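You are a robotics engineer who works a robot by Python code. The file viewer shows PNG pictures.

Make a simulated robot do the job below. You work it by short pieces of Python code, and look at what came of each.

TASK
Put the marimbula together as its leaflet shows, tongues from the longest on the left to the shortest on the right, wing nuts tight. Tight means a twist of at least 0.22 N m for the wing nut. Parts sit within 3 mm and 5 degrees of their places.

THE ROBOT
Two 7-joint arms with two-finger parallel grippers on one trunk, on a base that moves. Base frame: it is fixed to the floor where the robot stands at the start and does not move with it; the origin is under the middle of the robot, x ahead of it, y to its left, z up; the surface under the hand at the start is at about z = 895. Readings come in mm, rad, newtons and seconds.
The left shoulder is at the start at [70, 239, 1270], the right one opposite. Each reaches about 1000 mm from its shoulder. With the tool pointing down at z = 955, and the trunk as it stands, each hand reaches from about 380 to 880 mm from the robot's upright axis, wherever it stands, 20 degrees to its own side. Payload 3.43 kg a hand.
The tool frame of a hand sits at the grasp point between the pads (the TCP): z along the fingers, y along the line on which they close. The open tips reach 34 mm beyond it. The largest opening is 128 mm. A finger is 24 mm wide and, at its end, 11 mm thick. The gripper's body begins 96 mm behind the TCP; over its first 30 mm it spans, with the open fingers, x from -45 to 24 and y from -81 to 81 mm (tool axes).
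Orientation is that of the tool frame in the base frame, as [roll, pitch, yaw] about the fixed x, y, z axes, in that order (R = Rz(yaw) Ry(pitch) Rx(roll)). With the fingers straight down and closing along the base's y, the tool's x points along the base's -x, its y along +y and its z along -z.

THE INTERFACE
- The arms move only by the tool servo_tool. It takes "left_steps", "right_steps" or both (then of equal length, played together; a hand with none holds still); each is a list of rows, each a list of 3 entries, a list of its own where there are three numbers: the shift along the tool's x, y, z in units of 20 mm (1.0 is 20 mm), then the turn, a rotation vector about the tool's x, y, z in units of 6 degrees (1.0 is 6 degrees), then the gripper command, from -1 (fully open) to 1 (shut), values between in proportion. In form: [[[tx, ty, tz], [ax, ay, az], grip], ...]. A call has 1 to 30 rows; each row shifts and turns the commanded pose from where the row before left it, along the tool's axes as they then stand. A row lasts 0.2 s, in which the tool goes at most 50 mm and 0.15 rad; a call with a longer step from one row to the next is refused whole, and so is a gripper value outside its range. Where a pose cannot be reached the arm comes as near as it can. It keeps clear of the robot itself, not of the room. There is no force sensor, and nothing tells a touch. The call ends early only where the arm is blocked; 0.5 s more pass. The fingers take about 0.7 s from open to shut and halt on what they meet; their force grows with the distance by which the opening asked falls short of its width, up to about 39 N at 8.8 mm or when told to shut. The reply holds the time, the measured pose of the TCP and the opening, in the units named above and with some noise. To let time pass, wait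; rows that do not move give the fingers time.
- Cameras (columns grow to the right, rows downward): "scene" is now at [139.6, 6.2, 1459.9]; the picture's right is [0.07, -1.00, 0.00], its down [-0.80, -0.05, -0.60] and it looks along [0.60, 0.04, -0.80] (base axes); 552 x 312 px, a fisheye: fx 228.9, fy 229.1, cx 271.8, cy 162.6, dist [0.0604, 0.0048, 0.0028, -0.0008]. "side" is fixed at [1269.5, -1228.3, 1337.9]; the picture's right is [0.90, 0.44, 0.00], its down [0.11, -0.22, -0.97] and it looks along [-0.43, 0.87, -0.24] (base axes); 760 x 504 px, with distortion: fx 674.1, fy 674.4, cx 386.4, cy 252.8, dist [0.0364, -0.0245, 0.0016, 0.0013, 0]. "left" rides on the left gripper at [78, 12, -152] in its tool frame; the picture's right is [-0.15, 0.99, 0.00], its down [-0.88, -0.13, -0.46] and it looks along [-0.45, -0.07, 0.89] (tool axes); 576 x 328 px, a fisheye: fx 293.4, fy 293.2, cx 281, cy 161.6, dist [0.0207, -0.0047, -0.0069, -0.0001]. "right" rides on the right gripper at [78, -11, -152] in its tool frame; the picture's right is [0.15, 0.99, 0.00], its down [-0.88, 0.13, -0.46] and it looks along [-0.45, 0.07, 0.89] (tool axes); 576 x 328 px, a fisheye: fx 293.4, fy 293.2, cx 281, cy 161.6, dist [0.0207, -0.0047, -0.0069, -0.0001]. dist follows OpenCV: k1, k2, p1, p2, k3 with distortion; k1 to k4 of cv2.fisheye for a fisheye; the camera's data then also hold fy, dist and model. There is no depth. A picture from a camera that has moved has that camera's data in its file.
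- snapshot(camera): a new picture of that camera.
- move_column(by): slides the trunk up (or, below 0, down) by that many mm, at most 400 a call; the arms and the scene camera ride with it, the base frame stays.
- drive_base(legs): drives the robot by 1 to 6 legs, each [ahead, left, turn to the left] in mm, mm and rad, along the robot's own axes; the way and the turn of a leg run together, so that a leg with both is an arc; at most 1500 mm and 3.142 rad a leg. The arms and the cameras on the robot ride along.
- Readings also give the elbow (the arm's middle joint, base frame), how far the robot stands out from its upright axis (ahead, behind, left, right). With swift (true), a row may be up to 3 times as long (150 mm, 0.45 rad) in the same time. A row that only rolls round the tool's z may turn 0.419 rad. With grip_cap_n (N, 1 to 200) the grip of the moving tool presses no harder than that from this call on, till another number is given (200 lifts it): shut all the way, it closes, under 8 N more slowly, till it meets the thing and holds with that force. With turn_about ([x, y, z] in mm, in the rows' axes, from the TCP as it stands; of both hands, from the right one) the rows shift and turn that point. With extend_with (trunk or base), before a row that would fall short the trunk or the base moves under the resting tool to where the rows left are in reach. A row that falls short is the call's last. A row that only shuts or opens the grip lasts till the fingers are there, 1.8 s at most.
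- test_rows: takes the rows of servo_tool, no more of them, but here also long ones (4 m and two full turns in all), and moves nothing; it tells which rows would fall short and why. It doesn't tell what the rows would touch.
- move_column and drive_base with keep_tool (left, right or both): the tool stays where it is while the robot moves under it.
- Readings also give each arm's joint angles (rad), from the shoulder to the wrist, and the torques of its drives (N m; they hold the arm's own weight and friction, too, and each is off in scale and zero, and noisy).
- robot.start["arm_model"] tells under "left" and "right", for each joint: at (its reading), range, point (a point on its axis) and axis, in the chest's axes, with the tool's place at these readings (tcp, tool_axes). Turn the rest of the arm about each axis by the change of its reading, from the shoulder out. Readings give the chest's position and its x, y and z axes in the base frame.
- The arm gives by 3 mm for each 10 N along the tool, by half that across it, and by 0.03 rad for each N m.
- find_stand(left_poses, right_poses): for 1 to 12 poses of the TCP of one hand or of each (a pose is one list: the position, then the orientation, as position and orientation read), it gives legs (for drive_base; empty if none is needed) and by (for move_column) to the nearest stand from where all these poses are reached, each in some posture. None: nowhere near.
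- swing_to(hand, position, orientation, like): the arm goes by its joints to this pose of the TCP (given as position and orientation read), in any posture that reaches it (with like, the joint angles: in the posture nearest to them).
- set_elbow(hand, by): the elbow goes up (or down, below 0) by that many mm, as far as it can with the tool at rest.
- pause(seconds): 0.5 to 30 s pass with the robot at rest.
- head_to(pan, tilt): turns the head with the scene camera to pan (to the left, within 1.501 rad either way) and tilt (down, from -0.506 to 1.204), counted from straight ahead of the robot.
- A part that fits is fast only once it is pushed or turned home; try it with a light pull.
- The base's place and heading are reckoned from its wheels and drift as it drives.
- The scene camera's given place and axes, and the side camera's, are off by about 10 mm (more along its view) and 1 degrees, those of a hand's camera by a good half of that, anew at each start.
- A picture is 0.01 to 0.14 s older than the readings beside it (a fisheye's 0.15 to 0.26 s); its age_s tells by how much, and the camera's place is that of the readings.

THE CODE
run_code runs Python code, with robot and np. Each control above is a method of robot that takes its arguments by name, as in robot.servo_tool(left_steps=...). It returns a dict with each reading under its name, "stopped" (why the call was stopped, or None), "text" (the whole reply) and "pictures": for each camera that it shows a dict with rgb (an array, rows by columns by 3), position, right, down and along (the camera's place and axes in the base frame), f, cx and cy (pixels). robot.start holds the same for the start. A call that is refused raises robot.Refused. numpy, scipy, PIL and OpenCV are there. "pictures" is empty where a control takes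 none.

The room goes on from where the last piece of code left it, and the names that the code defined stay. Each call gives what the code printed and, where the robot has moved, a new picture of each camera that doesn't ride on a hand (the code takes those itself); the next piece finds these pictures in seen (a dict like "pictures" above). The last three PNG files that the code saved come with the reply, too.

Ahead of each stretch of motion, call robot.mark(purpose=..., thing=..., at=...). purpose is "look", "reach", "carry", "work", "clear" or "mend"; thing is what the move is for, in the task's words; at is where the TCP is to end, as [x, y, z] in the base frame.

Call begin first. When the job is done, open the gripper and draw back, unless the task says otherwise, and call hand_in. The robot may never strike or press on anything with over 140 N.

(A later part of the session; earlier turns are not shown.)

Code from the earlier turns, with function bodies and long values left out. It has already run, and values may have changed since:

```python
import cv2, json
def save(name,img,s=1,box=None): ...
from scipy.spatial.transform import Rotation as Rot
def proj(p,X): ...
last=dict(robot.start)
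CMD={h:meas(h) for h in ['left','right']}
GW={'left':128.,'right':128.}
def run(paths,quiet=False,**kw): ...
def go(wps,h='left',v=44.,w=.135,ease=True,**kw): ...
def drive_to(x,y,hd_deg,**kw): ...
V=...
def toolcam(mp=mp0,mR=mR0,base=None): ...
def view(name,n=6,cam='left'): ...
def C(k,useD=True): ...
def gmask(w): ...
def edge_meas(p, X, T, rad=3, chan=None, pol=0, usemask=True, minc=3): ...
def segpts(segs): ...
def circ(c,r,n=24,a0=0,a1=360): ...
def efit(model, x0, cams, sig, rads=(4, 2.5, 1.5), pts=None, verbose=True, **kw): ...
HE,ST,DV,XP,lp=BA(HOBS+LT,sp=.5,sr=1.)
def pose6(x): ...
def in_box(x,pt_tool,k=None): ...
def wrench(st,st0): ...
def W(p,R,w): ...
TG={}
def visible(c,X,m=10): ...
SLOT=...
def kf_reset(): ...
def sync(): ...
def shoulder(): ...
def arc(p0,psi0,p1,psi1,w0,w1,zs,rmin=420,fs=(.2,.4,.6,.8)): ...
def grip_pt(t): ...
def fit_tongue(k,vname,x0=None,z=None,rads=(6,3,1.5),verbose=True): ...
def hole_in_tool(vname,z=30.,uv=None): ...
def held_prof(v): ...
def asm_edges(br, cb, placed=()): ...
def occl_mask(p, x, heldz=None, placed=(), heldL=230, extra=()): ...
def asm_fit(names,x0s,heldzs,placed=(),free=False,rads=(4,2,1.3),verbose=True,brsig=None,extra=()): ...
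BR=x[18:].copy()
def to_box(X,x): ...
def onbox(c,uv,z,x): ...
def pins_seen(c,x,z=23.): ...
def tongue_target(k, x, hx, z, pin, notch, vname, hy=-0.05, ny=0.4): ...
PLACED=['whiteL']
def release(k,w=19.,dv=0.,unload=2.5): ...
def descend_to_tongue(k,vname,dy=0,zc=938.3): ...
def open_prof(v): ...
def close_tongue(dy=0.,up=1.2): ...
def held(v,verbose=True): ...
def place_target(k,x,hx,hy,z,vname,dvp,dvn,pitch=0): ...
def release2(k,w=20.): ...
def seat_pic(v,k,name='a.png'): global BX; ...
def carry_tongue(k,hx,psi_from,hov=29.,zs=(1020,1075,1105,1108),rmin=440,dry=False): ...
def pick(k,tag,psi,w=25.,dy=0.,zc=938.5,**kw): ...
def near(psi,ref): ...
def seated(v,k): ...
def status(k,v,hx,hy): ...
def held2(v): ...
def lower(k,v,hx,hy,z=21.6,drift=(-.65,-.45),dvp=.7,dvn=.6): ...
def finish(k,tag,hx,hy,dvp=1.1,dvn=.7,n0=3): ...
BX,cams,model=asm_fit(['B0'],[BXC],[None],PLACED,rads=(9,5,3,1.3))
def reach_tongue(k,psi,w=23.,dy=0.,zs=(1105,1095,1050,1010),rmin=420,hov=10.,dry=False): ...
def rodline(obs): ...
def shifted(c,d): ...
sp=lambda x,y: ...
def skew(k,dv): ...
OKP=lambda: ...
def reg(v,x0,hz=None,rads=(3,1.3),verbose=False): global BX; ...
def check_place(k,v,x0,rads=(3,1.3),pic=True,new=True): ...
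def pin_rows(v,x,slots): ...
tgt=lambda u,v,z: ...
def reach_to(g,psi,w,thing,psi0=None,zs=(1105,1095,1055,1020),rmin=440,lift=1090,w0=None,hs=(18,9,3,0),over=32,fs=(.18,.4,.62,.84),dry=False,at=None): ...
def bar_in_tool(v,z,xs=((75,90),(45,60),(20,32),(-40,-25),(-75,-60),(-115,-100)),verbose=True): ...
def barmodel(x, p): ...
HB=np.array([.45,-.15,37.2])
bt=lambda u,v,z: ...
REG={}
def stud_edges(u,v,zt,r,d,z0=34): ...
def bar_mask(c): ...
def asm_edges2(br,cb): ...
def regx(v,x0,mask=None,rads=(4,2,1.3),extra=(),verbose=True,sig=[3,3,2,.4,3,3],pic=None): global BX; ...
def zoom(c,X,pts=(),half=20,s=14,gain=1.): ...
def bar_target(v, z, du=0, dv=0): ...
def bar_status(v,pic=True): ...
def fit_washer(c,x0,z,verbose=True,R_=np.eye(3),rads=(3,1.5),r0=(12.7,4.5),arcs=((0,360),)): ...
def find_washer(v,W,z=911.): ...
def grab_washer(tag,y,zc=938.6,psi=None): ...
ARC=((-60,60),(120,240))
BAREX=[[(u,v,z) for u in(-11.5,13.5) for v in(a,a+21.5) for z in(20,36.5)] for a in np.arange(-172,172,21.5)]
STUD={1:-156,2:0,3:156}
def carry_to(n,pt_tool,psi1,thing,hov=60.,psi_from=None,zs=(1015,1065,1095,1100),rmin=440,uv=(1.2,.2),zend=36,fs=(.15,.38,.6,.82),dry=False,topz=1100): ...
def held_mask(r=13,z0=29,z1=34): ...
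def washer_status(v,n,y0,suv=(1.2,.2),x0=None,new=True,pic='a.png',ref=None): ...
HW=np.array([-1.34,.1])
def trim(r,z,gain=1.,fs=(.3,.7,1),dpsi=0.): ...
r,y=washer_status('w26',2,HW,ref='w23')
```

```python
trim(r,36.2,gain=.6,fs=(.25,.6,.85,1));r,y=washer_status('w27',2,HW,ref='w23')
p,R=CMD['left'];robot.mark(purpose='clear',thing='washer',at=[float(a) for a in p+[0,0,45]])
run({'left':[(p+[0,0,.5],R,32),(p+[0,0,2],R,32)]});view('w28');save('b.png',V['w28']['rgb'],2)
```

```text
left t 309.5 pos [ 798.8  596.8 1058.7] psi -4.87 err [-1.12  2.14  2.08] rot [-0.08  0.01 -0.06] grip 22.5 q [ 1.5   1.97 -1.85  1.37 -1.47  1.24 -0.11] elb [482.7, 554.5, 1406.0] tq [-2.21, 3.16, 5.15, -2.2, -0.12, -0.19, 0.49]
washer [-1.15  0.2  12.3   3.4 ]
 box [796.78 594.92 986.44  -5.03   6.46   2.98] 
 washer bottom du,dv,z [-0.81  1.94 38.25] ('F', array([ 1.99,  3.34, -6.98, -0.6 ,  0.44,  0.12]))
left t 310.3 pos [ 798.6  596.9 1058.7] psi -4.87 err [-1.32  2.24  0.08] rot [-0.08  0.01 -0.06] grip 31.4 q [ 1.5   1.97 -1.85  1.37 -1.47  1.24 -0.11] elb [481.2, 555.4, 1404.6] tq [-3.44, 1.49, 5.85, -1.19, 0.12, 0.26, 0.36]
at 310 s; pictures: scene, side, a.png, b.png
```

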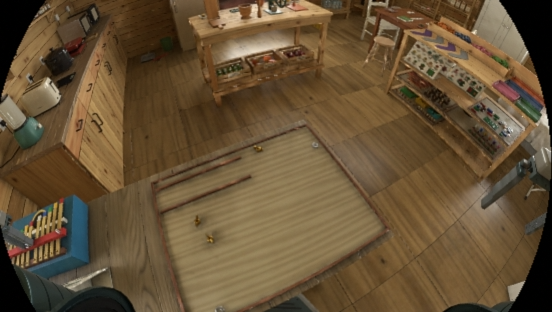

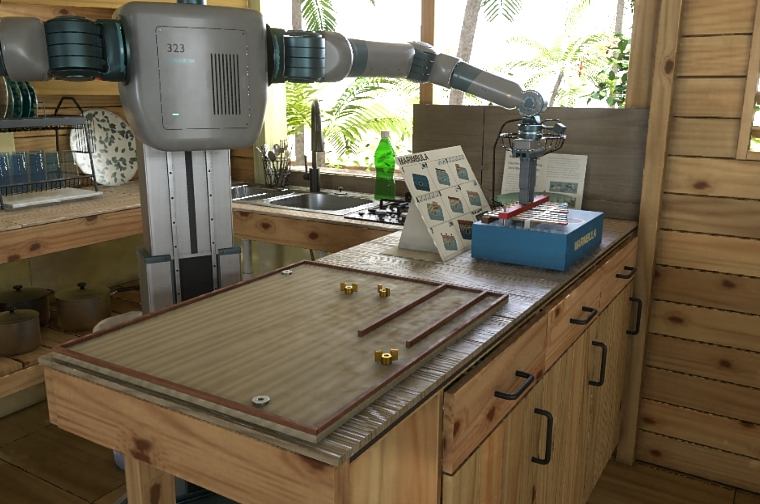

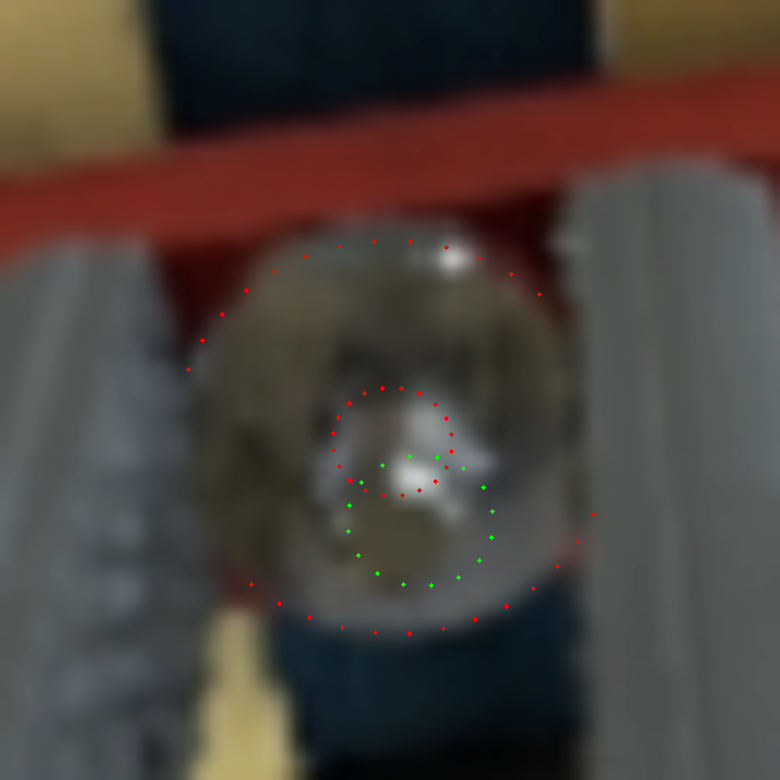

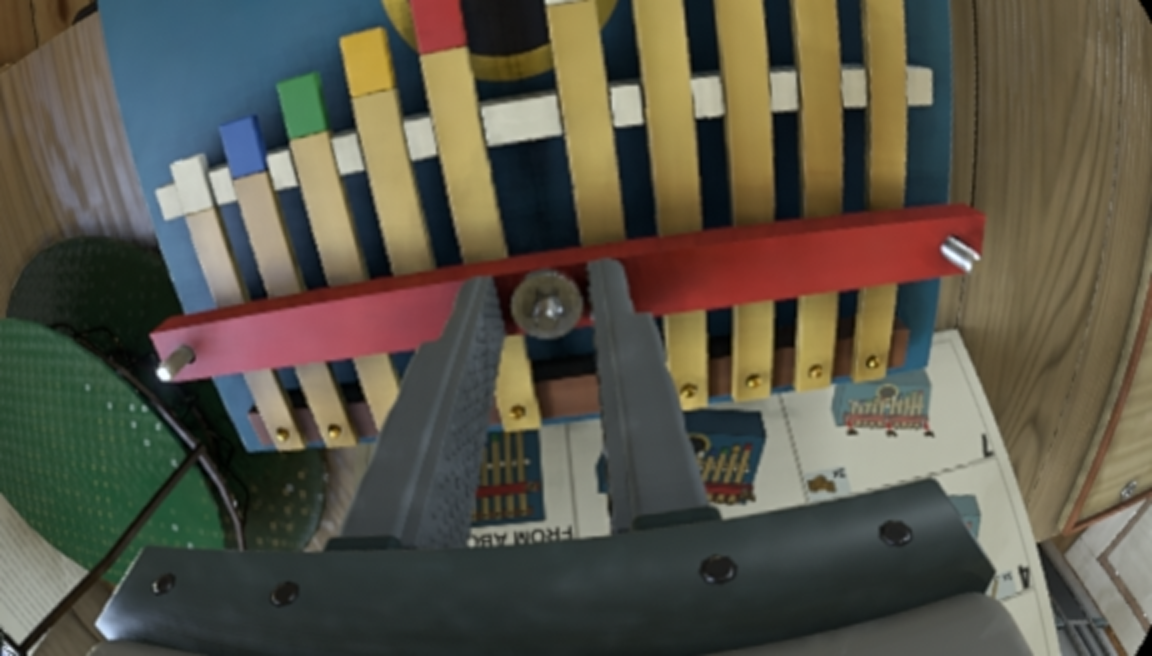

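```python
KEYS=['redL','yellowL','greenL','blueL','whiteL','redS','yellowS','greenS','blueS','whiteS']
# map: per tongue (dv at pin, dv at notch, du); bar (u,v,yaw mrad,ztop); half widths; tongue top z
MP=np.r_[np.tile([.8,.7,0.],10),1.,.4,0,36.,8.05,12.05,20.]
def map_edges(M,cb,bar=True):
    S=[];hw,bw,zt=M[34],M[35],M[36]
    for i,k_ in enumerate(KEYS):
        a,b,du=M[3*i:3*i+3];L=TG[k_][4];vv=lambda u:SLOT[k_]+a+(b-a)*(u+55)/116
        for sg in(-1,1):
            z=zt-4 if sg*(cb[1]-SLOT[k_])>12 else zt
            for u0,u1,n in[(-64,-14,5),(16,52,5)]+([(72,L-67,3)] if L>160 else []): S.append(((u0,vv(u0)+sg*hw,z),(u1,vv(u1)+sg*hw,z),n))
        S.append(((-65+du,vv(-65)-7,zt-(4 if cb[0]<-70 else 0)),(-65+du,vv(-65)+7,zt-(4 if cb[0]<-70 else 0)),3))
        z=zt-(4 if cb[0]>L-60 else 0);S.append(((L-65+du,vv(L-65)-7,z),(L-65+du,vv(L-65)+7,z),3))
    nT=sum(s[2] for s in S)
    if bar:
        bu,bv,by,bz=M[30:34];uu=lambda v:bu-by*v/1000
        for sg in(-1,1):
            S.append(((uu(-170)+sg*bw,-170,bz),(uu(170)+sg*bw,170,bz),60))
            if sg*(cb[0]-1)>40: S.append(((uu(-170)+sg*bw,-170,bz-16),(uu(170)+sg*bw,170,bz-16),40))
            S.append(((uu(sg*172)-11,bv+sg*172,bz),(uu(sg*172)+11,bv+sg*172,bz),8))
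    X,T=segpts(S);return X,T,nT
def polymask(c,polys,x,dil=5):
    o,R=pose6(x);q=np.zeros(c['rgb'].shape[:2],np.uint8)
    for P_ in polys: cv2.fillConvexPoly(q,cv2.convexHull(np.round(np.clip(proj(c,np.array(P_,float)@R.T+o),-500,1500)).astype(np.int32)),255)
    return cv2.dilate(q,np.ones((dil,dil),np.uint8))
def post(n,r,z0,z1): return np.vstack([circ((1,STUD[n]+.5,z),r,12)[0] for z in(z0,z1)])
def prep(v,x,hm=None,tops={}):
    # tops: stud -> (radius, height) of what stands on it
    c=C(v);o,R=pose6(x);c['cb']=cb=R.T@(c['position']-o);g=gmask(V[v]['state']['left_grip_width'])
    if hm is not None: g=g|hm(c)
    posts=[post(n,4.2,36,55) for n in STUD]+[post(n,r_,36,z_) for n,(r_,z_) in tops.items()]
    g=g|polymask(c,posts,x);mb=polymask(c,BAREX,x);mt=occl_mask(c,x,None,PLACED)
    X,T,nT=map_edges(MP,cb);X2,T2,_=asm_edges(BR,cb)
    def free(m,X):
        uv=proj(c,X@R.T+o);ui=np.clip(np.round(uv).astype(int),0,[575,327]);return (m[ui[:,1],ui[:,0]]==0)&(uv[:,0]>4)&(uv[:,0]<571)&(uv[:,1]>3)&(uv[:,1]<323)
    c['k1']=np.r_[free(g|mb,X[:nT]),free(g,X[nT:])];c['k2']=free(g|mb|mt,X2);c['fix']=(X2[c['k2']],T2[c['k2']]);c['mask']=np.zeros_like(g);return c
def mapmodel(x,M,c):
    o,R=pose6(x);X,T,_=map_edges(M,c['cb']);return np.vstack([X[c['k1']],c['fix'][0]])@R.T+o,np.vstack([T[c['k1']],c['fix'][1]])@R.T
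views=[('br9',None,{}),('w23',held_mask(),{}),('w25',held_mask(),{}),('w26',held_mask(),{}),('w28',None,{2:(13,41)})]
xs=[];cams=[]
for i,(v,hm,tp) in enumerate(views):
    regx(v,[797.8,594.5,987,-4.9,0,0],hm,extra=BAREX,verbose=False);xs.append(BX.copy());c=prep(v,BX,hm,tp);c['i']=i;cams.append(c)
n=len(views)
import time;t0=time.time()
xx=efit(lambda x,c:mapmodel(x[6*c['i']:6*c['i']+6],x[6*n:],c),np.r_[np.concatenate([np.r_[x[:4],0,0] for x in xs]),MP],cams,np.r_[np.tile([3,3,2,.4,4,4],n),np.tile([.7,.7,.7],10),1,1,4,.3,.2,.2,.2],rads=(2.5,1.3),verbose=False)
MP=xx[6*n:];print(time.time()-t0);print(xx[:6*n].reshape(n,6));print(MP[:30].reshape(10,3).T,MP[30:])
ims=[]
for i,(v,hm,tp) in enumerate(views):
    REG[v]=xx[6*i:6*i+6];o,Rb=pose6(REG[v]);c=cams[i]
    ims.append(zoom(c,o+Rb@np.array([1,0,54]),[(circ((1.,.5,54.2),3.9,16)[0]@Rb.T+o,(0,255,0))],half=12,s=12,gain=1.5))
save('a.png',np.hstack(ims))
c=cams[4];X,T=mapmodel(REG['w28'],MP,c);im=cv2.resize(c['rgb'],None,fx=3,fy=3,interpolation=cv2.INTER_CUBIC)
for q in proj(c,X): cv2.circle(im,tuple(np.round(q*3+1).astype(int)),1,(0,255,255),-1)
save('b.png',im)
```

```text
27.731077909469604
[[798.18 596.05 988.21  -4.88   1.48  -5.07]
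 [797.92 593.82 985.45  -5.01   1.96   5.6 ]
 [796.26 594.84 988.12  -4.87   0.19   5.94]
 [798.98 594.87 986.15  -4.9    1.71   5.33]
 [796.8  596.17 985.96  -4.86   0.35   8.1 ]]
[[-0.29 -0.53 -0.19  0.07 -0.03  0.22  0.97  0.63  1.59  1.5 ]
 [-1.61 -1.31 -1.25 -1.1  -0.3   0.35  0.   -0.38  0.48  1.18]
 [-0.51 -0.35 -0.36 -0.51 -0.4  -0.38  0.03 -0.68 -0.69 -0.  ]] [ 0.73 -0.35  5.68 37.92  8.16 12.07 20.55]
at 310 s; pictures: a.png, b.png
```

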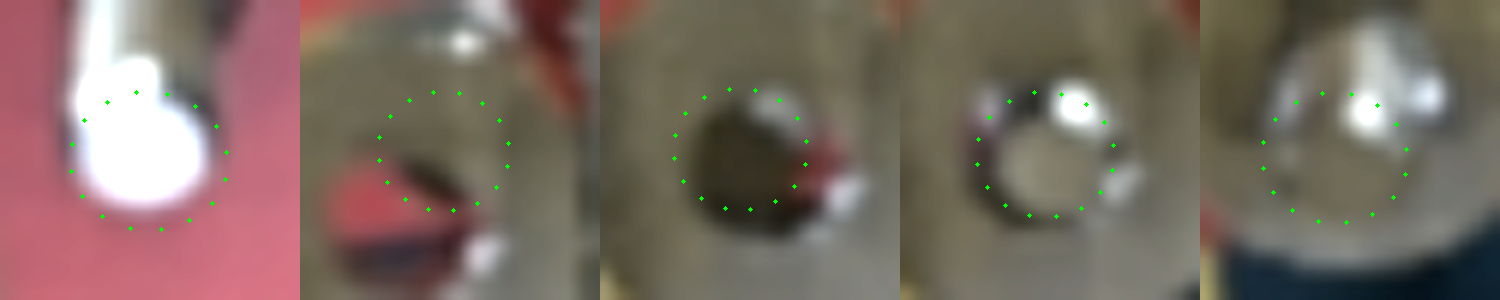

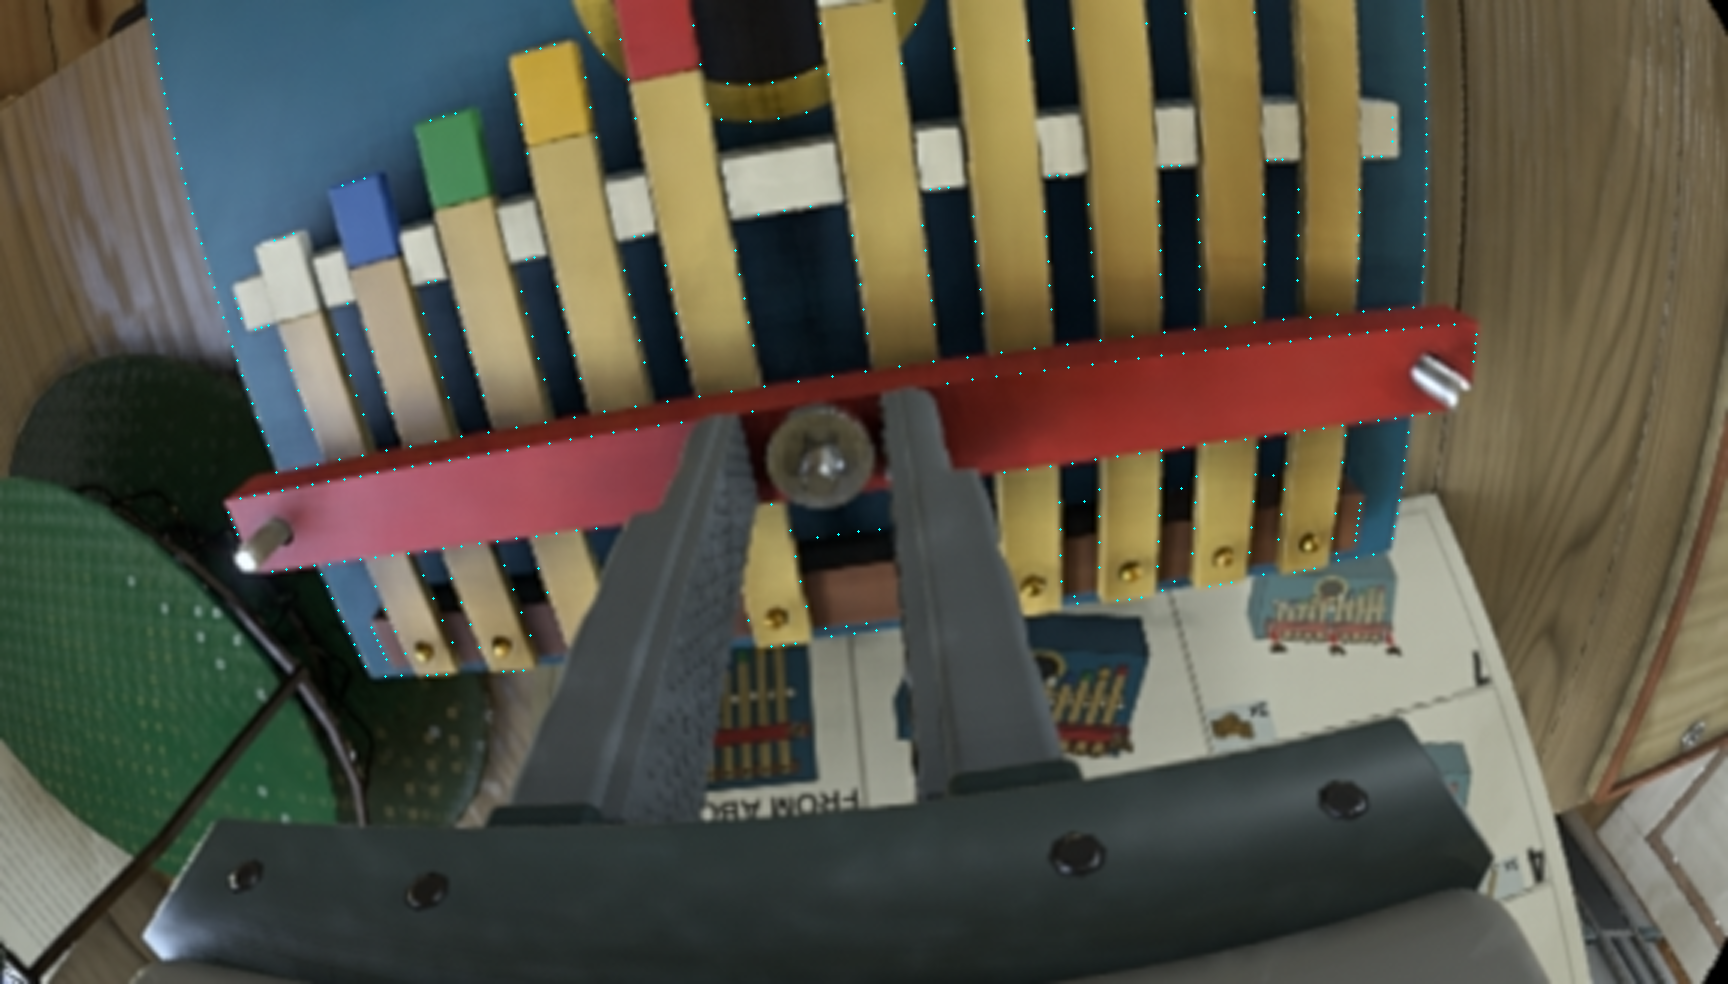

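```python
BAREX=[[(u,v,z) for u in(-12.3,13.7) for v in(a,a+21.5) for z in(21,38.2)] for a in np.arange(-172,172,21.5)]
TOPS={2:(13,43)}
def reg2(v,x0,hm=None,rads=(3,1.3),verbose=False,pic=None,tops=None):
    global BX
    x=np.r_[x0[:4],0,0]
    for rr in ([rads[:-1],rads[-2:]] if len(rads)>2 else [rads]):
        c=prep(v,x,hm,TOPS if tops is None else tops);x=efit(lambda x,c:mapmodel(x,MP,c),np.r_[x[:4],0,0],[c],[3,3,2,.4,4,4],rads=rr,verbose=verbose)
    BX=x;REG[v]=x
    if pic:
        X,T=mapmodel(x,MP,c);im=cv2.resize(c['rgb'],None,fx=2,fy=2,interpolation=cv2.INTER_CUBIC)
        for q in proj(c,X): cv2.circle(im,tuple(np.round(q*2+.5).astype(int)),1,(0,255,255),-1)
        save(pic,im)
    return c
for v in ['w24','w26','w27']:
    reg2(v,[797.8,594.5,986.5,-4.9],held_mask());print(v,BX,in_box(BX,[[*HW,34]],v))
reg2('br8',[797.8,594.5,987.5,-4.8],bar_mask,tops={});print(BX,in_box(BX,[HB],'br8'))
p,R=CMD['left'];q=p.copy();q[2]=1100
go([(p+[0,0,20],R,32),(q,R,32)])
W3=np.array([732.,-531.])
robot.mark(purpose='reach',thing='washer',at=[*W3,940.])
r=drive_to(168,-98,-34.25)
STAND=4;ST[4]=np.zeros(3);kf_reset()
view('D0');reg2('D0',[797.8,594.5,987,-4.9],rads=(9,5,3,1.3),verbose=True,pic='a.png');print(shoulder())
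```

```text
w24 [797.38 594.54 987.33  -4.99   1.57   5.68] [[ 1.32 -1.42 57.08]]
w26 [798.98 594.86 986.16  -4.9    1.77   5.7 ] [[ 0.89  0.85 50.14]]
w27 [796.75 596.24 985.99  -4.87   0.65   6.72] [[ 0.4   0.61 38.71]]
[798.27 595.41 987.67  -4.76   3.94  -6.12] [[ 0.99  0.2  20.02]]
left t 311.1 pos [ 799.4  592.8 1101.9] psi -4.87 err [-0.52 -1.86  1.9 ] rot [-0.08  0.01 -0.06] grip 31.7 q [ 1.45  2.   -1.72  1.41 -1.48  1.33 -0.1 ] elb [471.4, 557.5, 1415.2] tq [-3.31, 5.11, 7.63, -0.94, 0.09, 0.11, 0.41]
time_s: 313.1
left_position: [791.7, 512.1, 1099.7]
left_orientation: [3.14, 0.002, -0.087]
left_grip_width: 31.7
left_joint angles: [1.452, 2.0, -1.717, 1.401, -1.477, 1.328, -0.103]
left_joint torques: [-2.05, 3.86, 7.75, -2.43, 0.08, -0.04, 0.27]
left_elbow: [465.1, 472.6, 1414.7]
right_position: [129.9, -667.5, 1261.8]
right_orientation: [-3.139, -0.003, 2.01]
right_grip_width: 128.1
right_joint angles: [1.717, 1.766, -1.346, 2.407, -1.309, 1.838, -1.936]
right_joint torques: [5.92, -3.77, 7.09, -4.55, 0.0, -0.31, -0.18]
right_elbow: [-195.8, -663.6, 1399.5]
trunk travel left (down, up): [-883.0, 57.0]
robot x, y, heading: [163.6, -103.1, -0.598]
stands out: [344.0, 299.0, 928.0, 739.0]
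chest position: [167.0, -100.5, 1402.4]
chest axes: [[0.8266, -0.5628, -0.0003], [0.5628, 0.8266, -0.0017], [0.0012, 0.0012, 1.0]]
head pan, tilt: [0.066, 0.92]
fit [798.7  596.4  986.59  -4.78  -2.6    5.27] 
 sd [0.04 0.04 0.09 0.02 0.59 0.91] med [(510, 0.29)]
fit [798.64 596.39 986.35  -4.78  -2.13   4.67] 
 sd [0.04 0.04 0.09 0.02 0.58 0.85] med [(474, 0.23)]
[ 354.79   60.54 1401.97]
at 313 s; pictures: scene, side, a.png
```

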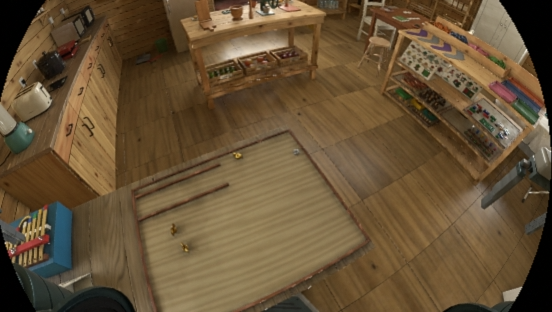

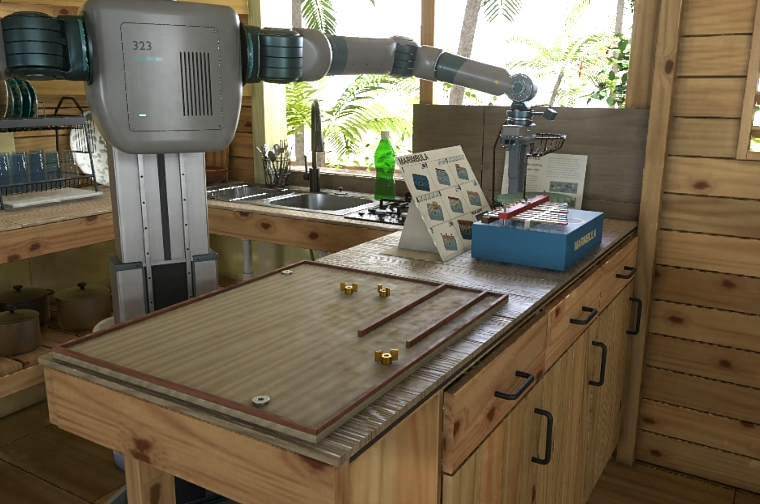

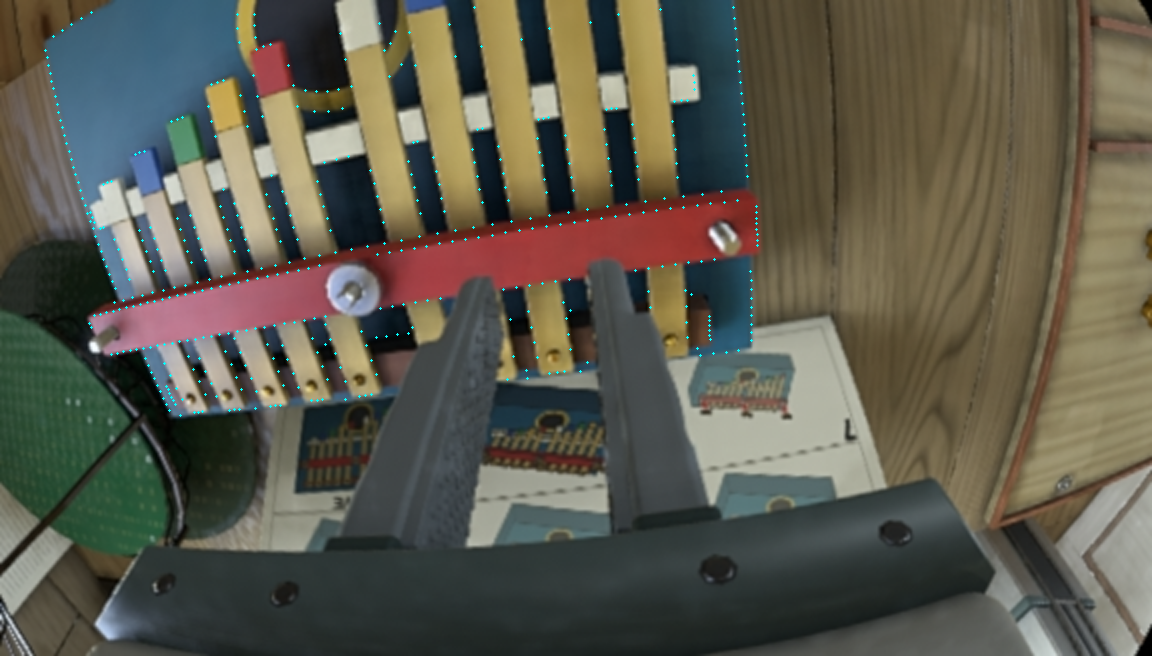

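```python
BXC=[798.6,596.2,986.6,-4.8,0,0]
if reach_to([*W3,954],-94.3,34,'washer',zs=(1098,1080,1045,1010),at=[*W3,940]):
    view('w30');save('b.png',V['w30']['rgb'],2);y,z1=find_washer('w30',W3,910.8);save('a.png',z1)
```

```text
27 every row is in reach
left t 320.1 pos [ 730.3 -531.2  953.1] psi -94.25 err [-1.7 -0.2 -0.9] rot [ 0.34 -0.12  0.05] grip 33.2 q [ 1.29 -0.02 -1.68  0.86 -1.73  1.31 -0.14] elb [674.0, -208.3, 1282.5] tq [29.46, -2.29, 4.81, 0.69, 0.09, -0.06, 0.36]
washer [ 731.83 -529.91   12.32    4.03]
blob [ 731.69 -530.26  910.8 ]
at 320 s; pictures: scene, side, b.png, a.png
```

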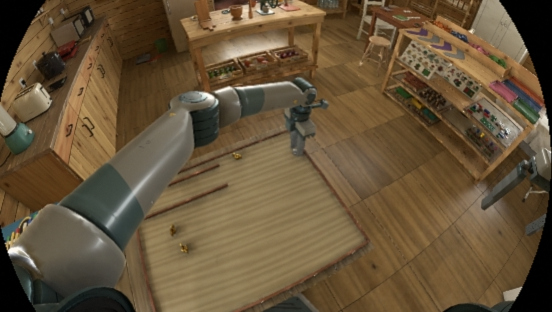

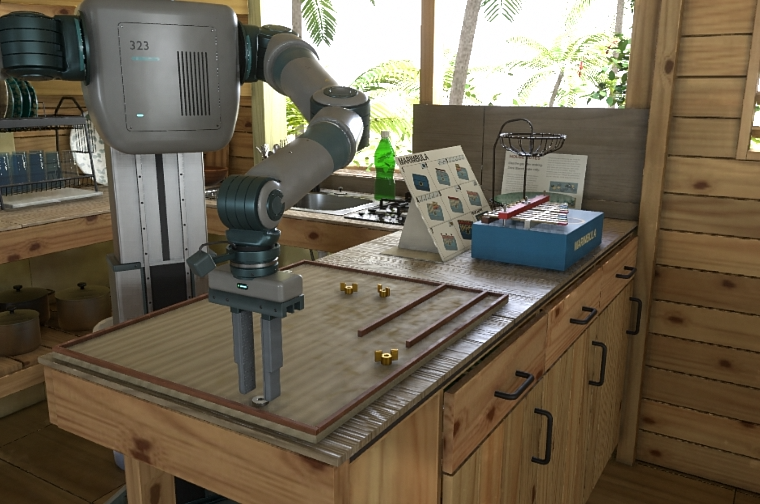

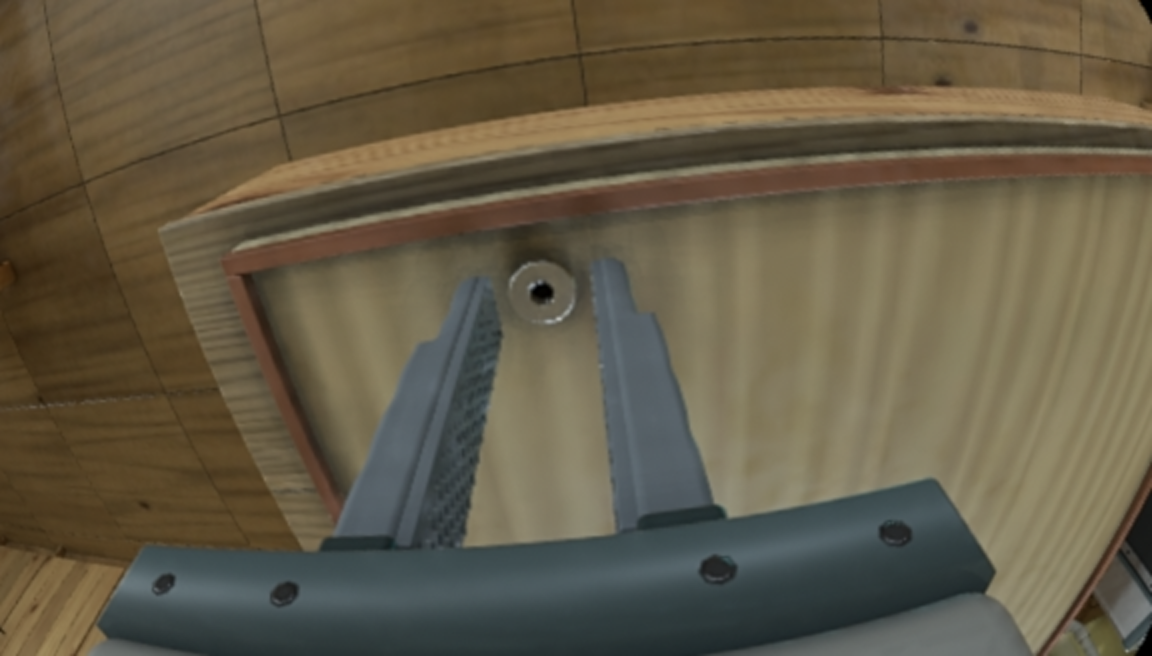

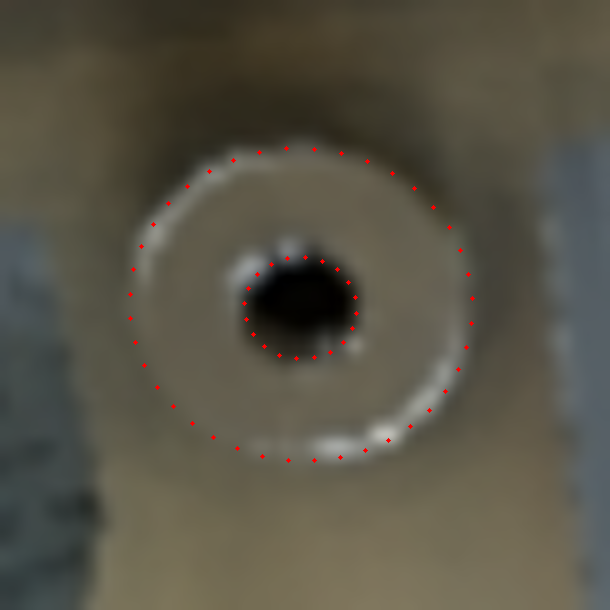

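```python
y1=grab_washer('w3',y)
close_tongue(0,up=1.2);view('w32');tc=toolcam(HE['p'],HE['R'],V['w32'])
y2,X=fit_washer(tc,y1,30,r0=(12.06,4.2),arcs=ARC);save('a.png',zoom(tc,[0,0,30],[(X,(255,0,0))],half=30,s=10,gain=1.3));print(wrench(last,V['w30']['state']));HW=y2[:2]
```

```text
[  1.53   1.29 -13.71]
left t 321.1 pos [ 731.1 -531.6  941.1] psi -94.08 err [-1.25 -2.01  2.5 ] rot [ 0.23 -0.07  0.27] grip 33.2 q [ 1.27 -0.03 -1.68  0.82 -1.73  1.3  -0.16] elb [672.7, -209.7, 1276.5] tq [26.79, -3.01, 3.21, 0.53, 0.17, -0.65, 0.4]
washer [ 3.22  0.72 12.05  3.76]
[ 0.32 -2.49 -6.7   0.02  0.05  0.04]
left t 321.7 pos [ 731.5 -531.8  941.5] psi -94.25 err [-0.85 -2.21  1.7 ] rot [0.18 0.06 0.1 ] grip 21.8 q [ 1.27 -0.03 -1.68  0.82 -1.73  1.3  -0.16] elb [672.7, -209.7, 1276.5] tq [27.41, -0.96, 4.06, 0.6, 0.0, -0.06, 0.35]
washer [ 1.08  0.13 12.36  3.94]
[ 0.1   0.94 -2.95 -0.21 -0.06 -0.01]
at 322 s; pictures: scene, side, a.png
```

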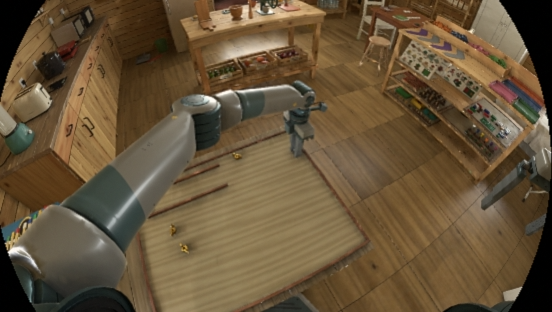

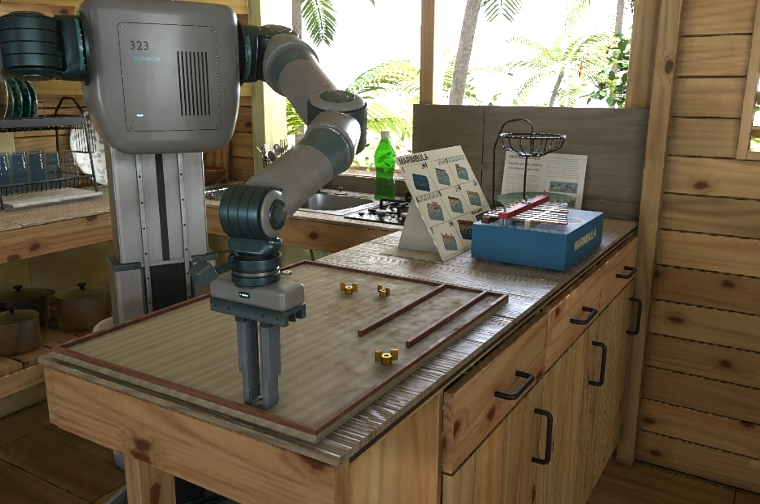

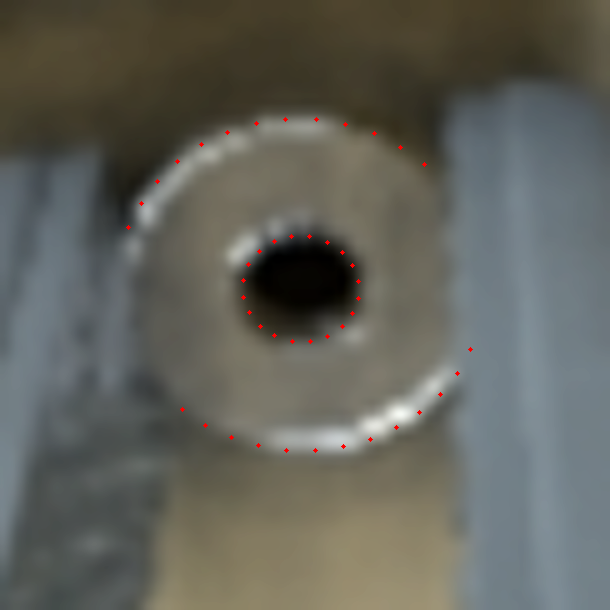

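```python
SUV=np.array([.8,.45])
def washer_status(v,n,y0,x0=None,new=True,pic='a.png',ref=None):
    if new: view(v)
    c=reg2(v,BX if x0 is None else x0,held_mask(),rads=(3,1.3) if x0 is None else (5,3,1.3),pic='c.png' if x0 is not None else None)
    tc=toolcam(HE['p'],HE['R'],V[v]);y,X=fit_washer(tc,y0,30,r0=(12.06,4.2),arcs=ARC,rads=(2,1.3))
    r=in_box(BX,[[y0[0],y0[1],34]],v)[0]-[SUV[0],STUD[n]+SUV[1],0];print(' box',BX,'\n washer bottom du,dv,z',r, ('F',wrench(last,V[ref]['state'])[:3]) if ref else '')
    o,Rb=pose6(BX);save(pic,zoom(c,c['tcp']+c['Rt']@[0,0,34],[(circ((SUV[0],STUD[n]+SUV[1],54.5),3.9,16)[0]@Rb.T+o,(0,255,0)),(X@c['Rt'].T+c['tcp'],(255,0,0))],half=28,s=12,gain=1.2))
    return r,y
if carry_to(1,[*HW,34],-4.8,'washer',hov=61,zs=(1000,1050,1088,1098),zend=38):
    r,y=washer_status('w33',1,HW,x0=BXC)
```

```text
26 every row is in reach
left t 328.1 pos [ 786.4  441.3 1082.6] psi -4.64 err [0.7  0.23 1.  ] rot [-0.04 -0.05  0.16] grip 21.8 q [ 1.45  2.   -1.75  1.61 -1.53  1.28  0.12] elb [460.2, 470.8, 1413.2] tq [-2.49, 4.04, 8.08, -1.88, 0.06, -0.08, 0.36]
washer [ 0.81  0.07 11.69  3.8 ]
 box [798.18 594.77 985.98  -4.73   0.85   5.4 ] 
 washer bottom du,dv,z [ 0.88  1.54 62.76]
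at 328 s; pictures: scene, side, c.png, a.png
```

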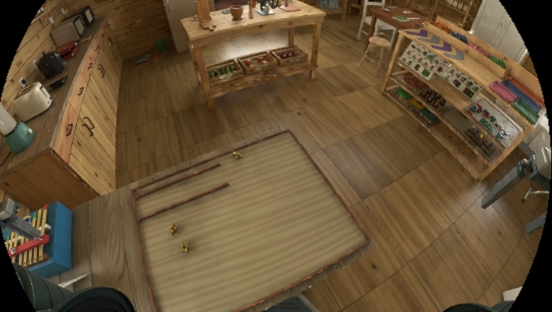

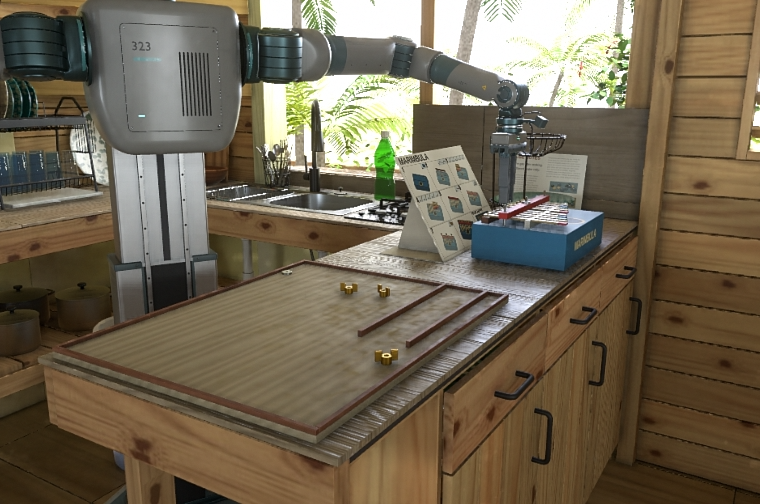

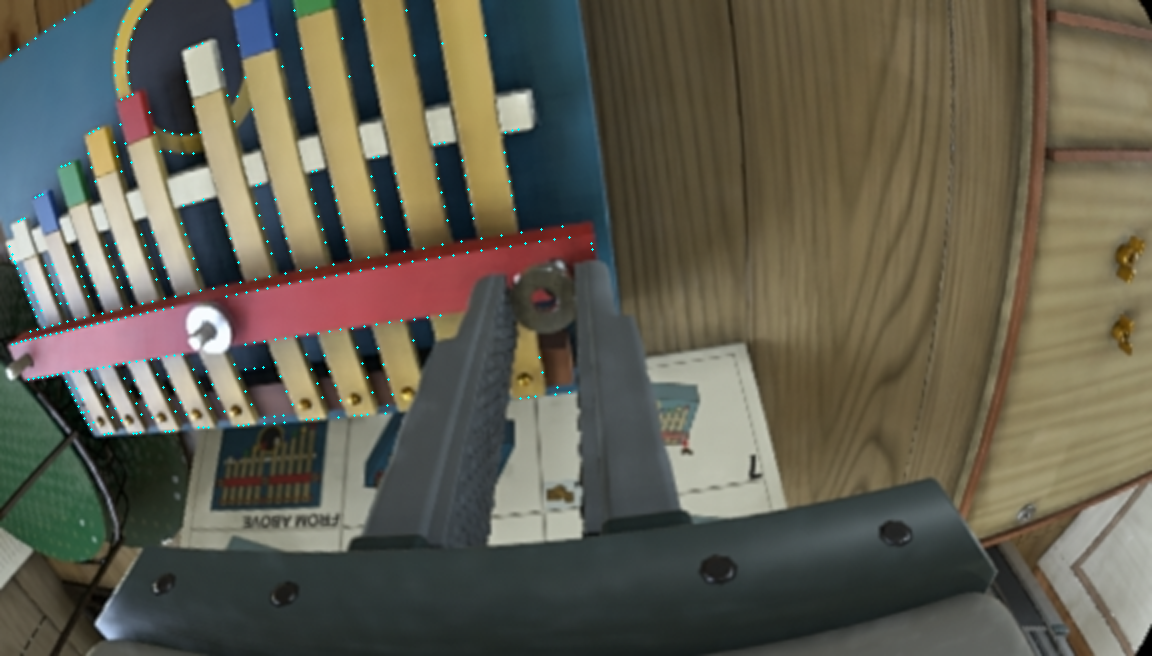

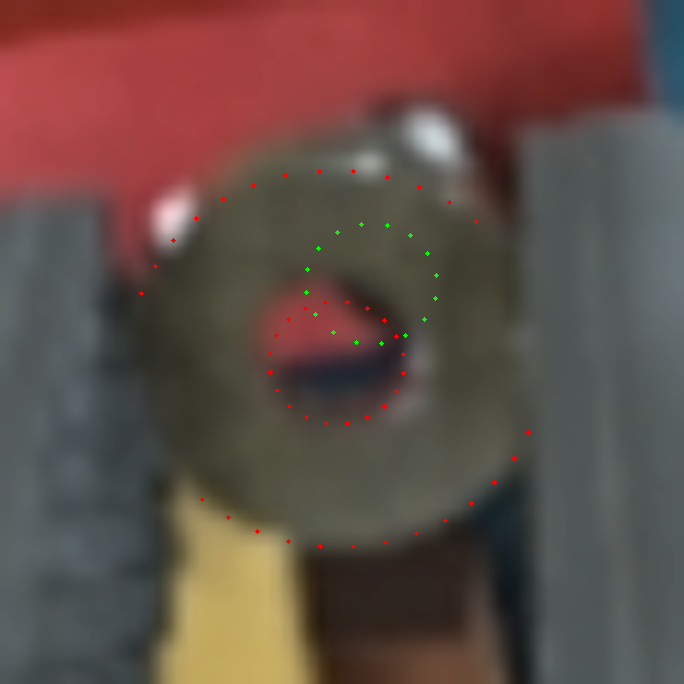

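```python
def bundle(views,M0,sigM,rads=(2.5,1.3),free_fix=True):
    xs=[];cams=[]
    for i,(v,hm,tp) in enumerate(views):
        c=prep(v,REG[v],hm,tp);c['i']=i;cams.append(c);xs.append(REG[v])
    n=len(views);cache={}
    def model(x,c):
        M=x[6*n:];key=(c['i'],M.tobytes())
        if key not in cache:
            if len(cache)>400: cache.clear()
            X,T,_=map_edges(M,c['cb']);F=c['fix'][0].copy();hi=F[:,2]>8;F[hi,2]+=M[37];F[~hi,2]+=M[38];cache[key]=(np.vstack([X[c['k1']],F]),np.vstack([T[c['k1']],c['fix'][1]]))
        X,T=cache[key];o,R=pose6(x[6*c['i']:6*c['i']+6]);return X@R.T+o,T@R.T
    xx=efit(model,np.r_[np.concatenate([np.r_[x[:4],0,0] for x in xs]),M0],cams,np.r_[np.tile([3,3,2,.4,4,4],n),sigM],rads=rads,verbose=False)
    return xx[:6*n].reshape(n,6),xx[6*n:],cams,[float(np.median(np.abs(((proj(c,model(xx,c)[0])-m_[0])*m_[1]).sum(1)[m_[2]]))) for c in cams for m_ in [edge_meas(c,*model(xx,c),rad=1.3)]]
M0=np.r_[np.tile([.5,.3,-.3],10),.7,0,5,38.,8.1,12.05,21.5,0,0]
views=[('br9',None,{}),('w25',held_mask(),{}),('w28',None,{2:(13,43)}),('D0',None,{2:(13,43)}),('w33',held_mask(),{2:(13,43)})]
t0=time.time();P_,M1,cams,med=bundle(views,M0,np.r_[np.tile([.8,.8,.8],10),1,1,4,3,.3,.3,3,2,.01]);print(time.time()-t0,med);print(P_);print(M1[:30].reshape(10,3).T,M1[30:])
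ims=[]
for i,n_ in[(0,2),(1,2),(2,2),(2,1),(2,3),(3,1),(3,2),(3,3),(4,1),(4,2)]:
    o,Rb=pose6(P_[i]);ims.append(zoom(cams[i],o+Rb@np.array([1,STUD[n_],54]),[(circ((.8,STUD[n_]+.45,55),3.9,16)[0]@Rb.T+o,(0,255,0))],half=12,s=12,gain=1.3))
save('a.png',np.vstack([np.hstack(ims[:5]),np.hstack(ims[5:])]))
```

```text
19.227017641067505 [0.15929948048289264, 0.17578792071624416, 0.17061145099612915, 0.1767176679499049, 0.15704424308746656]
[[798.2  595.95 988.42  -4.92   1.37  -3.92]
 [796.3  594.88 988.55  -4.89  -0.61   2.25]
 [796.83 596.21 986.37  -4.88  -0.63   5.05]
 [798.62 596.26 986.78  -4.83  -2.42   2.69]
 [798.19 594.38 986.57  -4.76   0.28   2.94]]
[[-0.24 -0.48 -0.1   0.04 -0.02  0.01  0.6   0.55  1.47  1.44]
 [-1.17 -0.97 -1.09 -1.   -0.34  0.13 -0.28 -0.65  0.16  0.76]
 [-0.35 -0.17 -0.25 -0.5  -0.38 -0.26 -0.14 -0.87 -1.   -0.13]] [ 0.76 -0.63  6.36 37.28  8.13 12.09 20.47 -0.44  0.  ]
at 328 s; pictures: a.png
```

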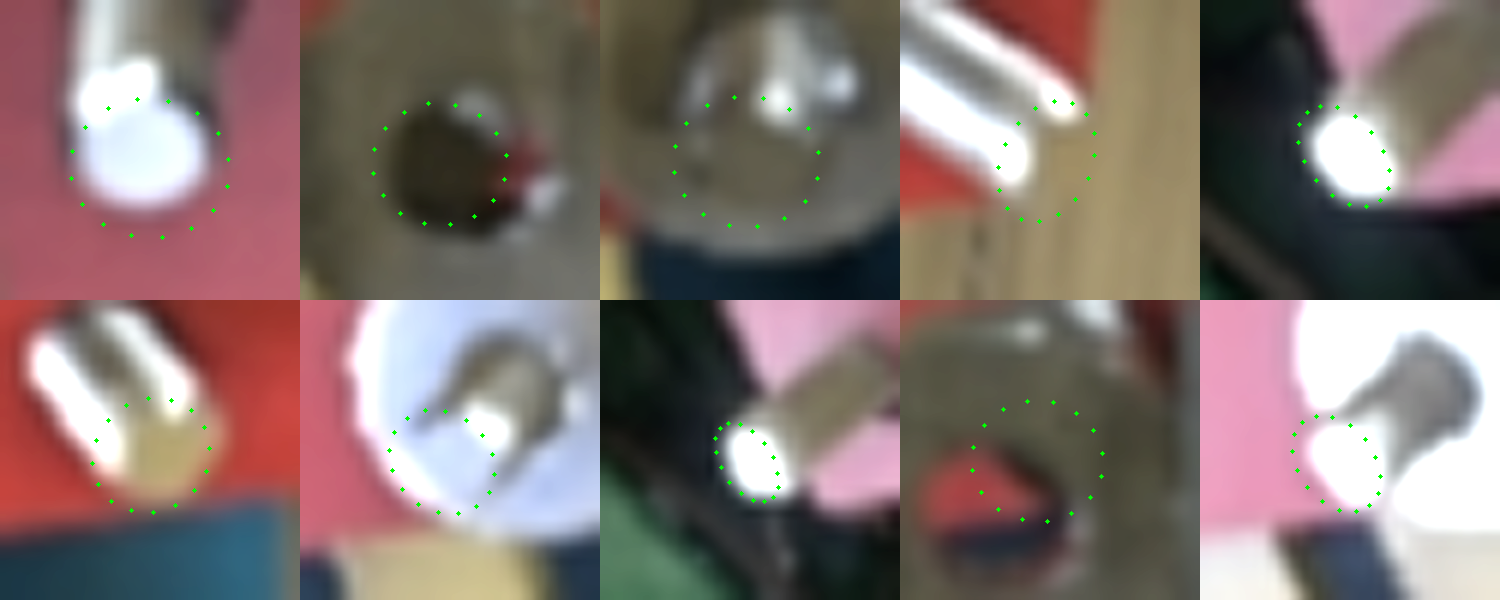

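```python
MP=M1[:37].copy();BR=np.array(BR);BR[3]-=.44;BR[7]-=.44
SUVS={1:np.array([1.05,-.3]),2:np.array([.85,.15]),3:np.array([.7,0.])};SUV=SUVS[1];HW=np.array([1.0,.1])
r,y=washer_status('w33',1,HW,new=False)
trim(r,56,gain=.7);r,y=washer_status('w34',1,HW,ref='w33')
if np.hypot(*r[:2])<1.2:
    trim(r,49,gain=.5,fs=(.1,.4,.7,1));r,y=washer_status('w35',1,HW,ref='w33',pic='b.png')
```

```text
washer [ 0.79  0.07 11.68  3.77]
 box [798.17 594.4  986.51  -4.77   0.51   3.21] 
 washer bottom du,dv,z [ 0.78  2.66 62.17] 
left t 330.1 pos [ 784.7  438.4 1075.2] psi -4.64 err [-0.42 -0.93 -0.45] rot [-0.04 -0.04  0.14] grip 21.8 q [ 1.45  2.   -1.77  1.62 -1.53  1.26  0.13] elb [461.0, 474.8, 1413.9] tq [-2.19, 3.6, 7.73, 0.06, 0.06, -0.08, 0.42]
washer [ 1.31  0.04 12.26  4.23]
 box [798.28 593.87 987.19  -4.96   0.96   2.28] 
 washer bottom du,dv,z [-0.21  0.18 54.16] ('F', array([-2.11, -4.51, -0.73]))
left t 331.3 pos [ 785.1  437.5 1070.1] psi -4.64 err [-0.12 -1.73 -0.38] rot [-0.04 -0.04  0.14] grip 21.8 q [ 1.45  2.   -1.78  1.62 -1.53  1.25  0.13] elb [463.2, 472.2, 1412.6] tq [-1.57, 3.72, 7.04, -1.28, -0.09, -0.17, 0.53]
washer [ 1.23 -0.13 12.29  4.42]
 box [798.65 593.92 985.47  -4.96   0.59   2.35] 
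 washer bottom du,dv,z [-0.12 -0.79 50.73] ('F', array([-0.08, -1.72, -3.06]))
at 331 s; pictures: scene, side, a.png, b.png
```

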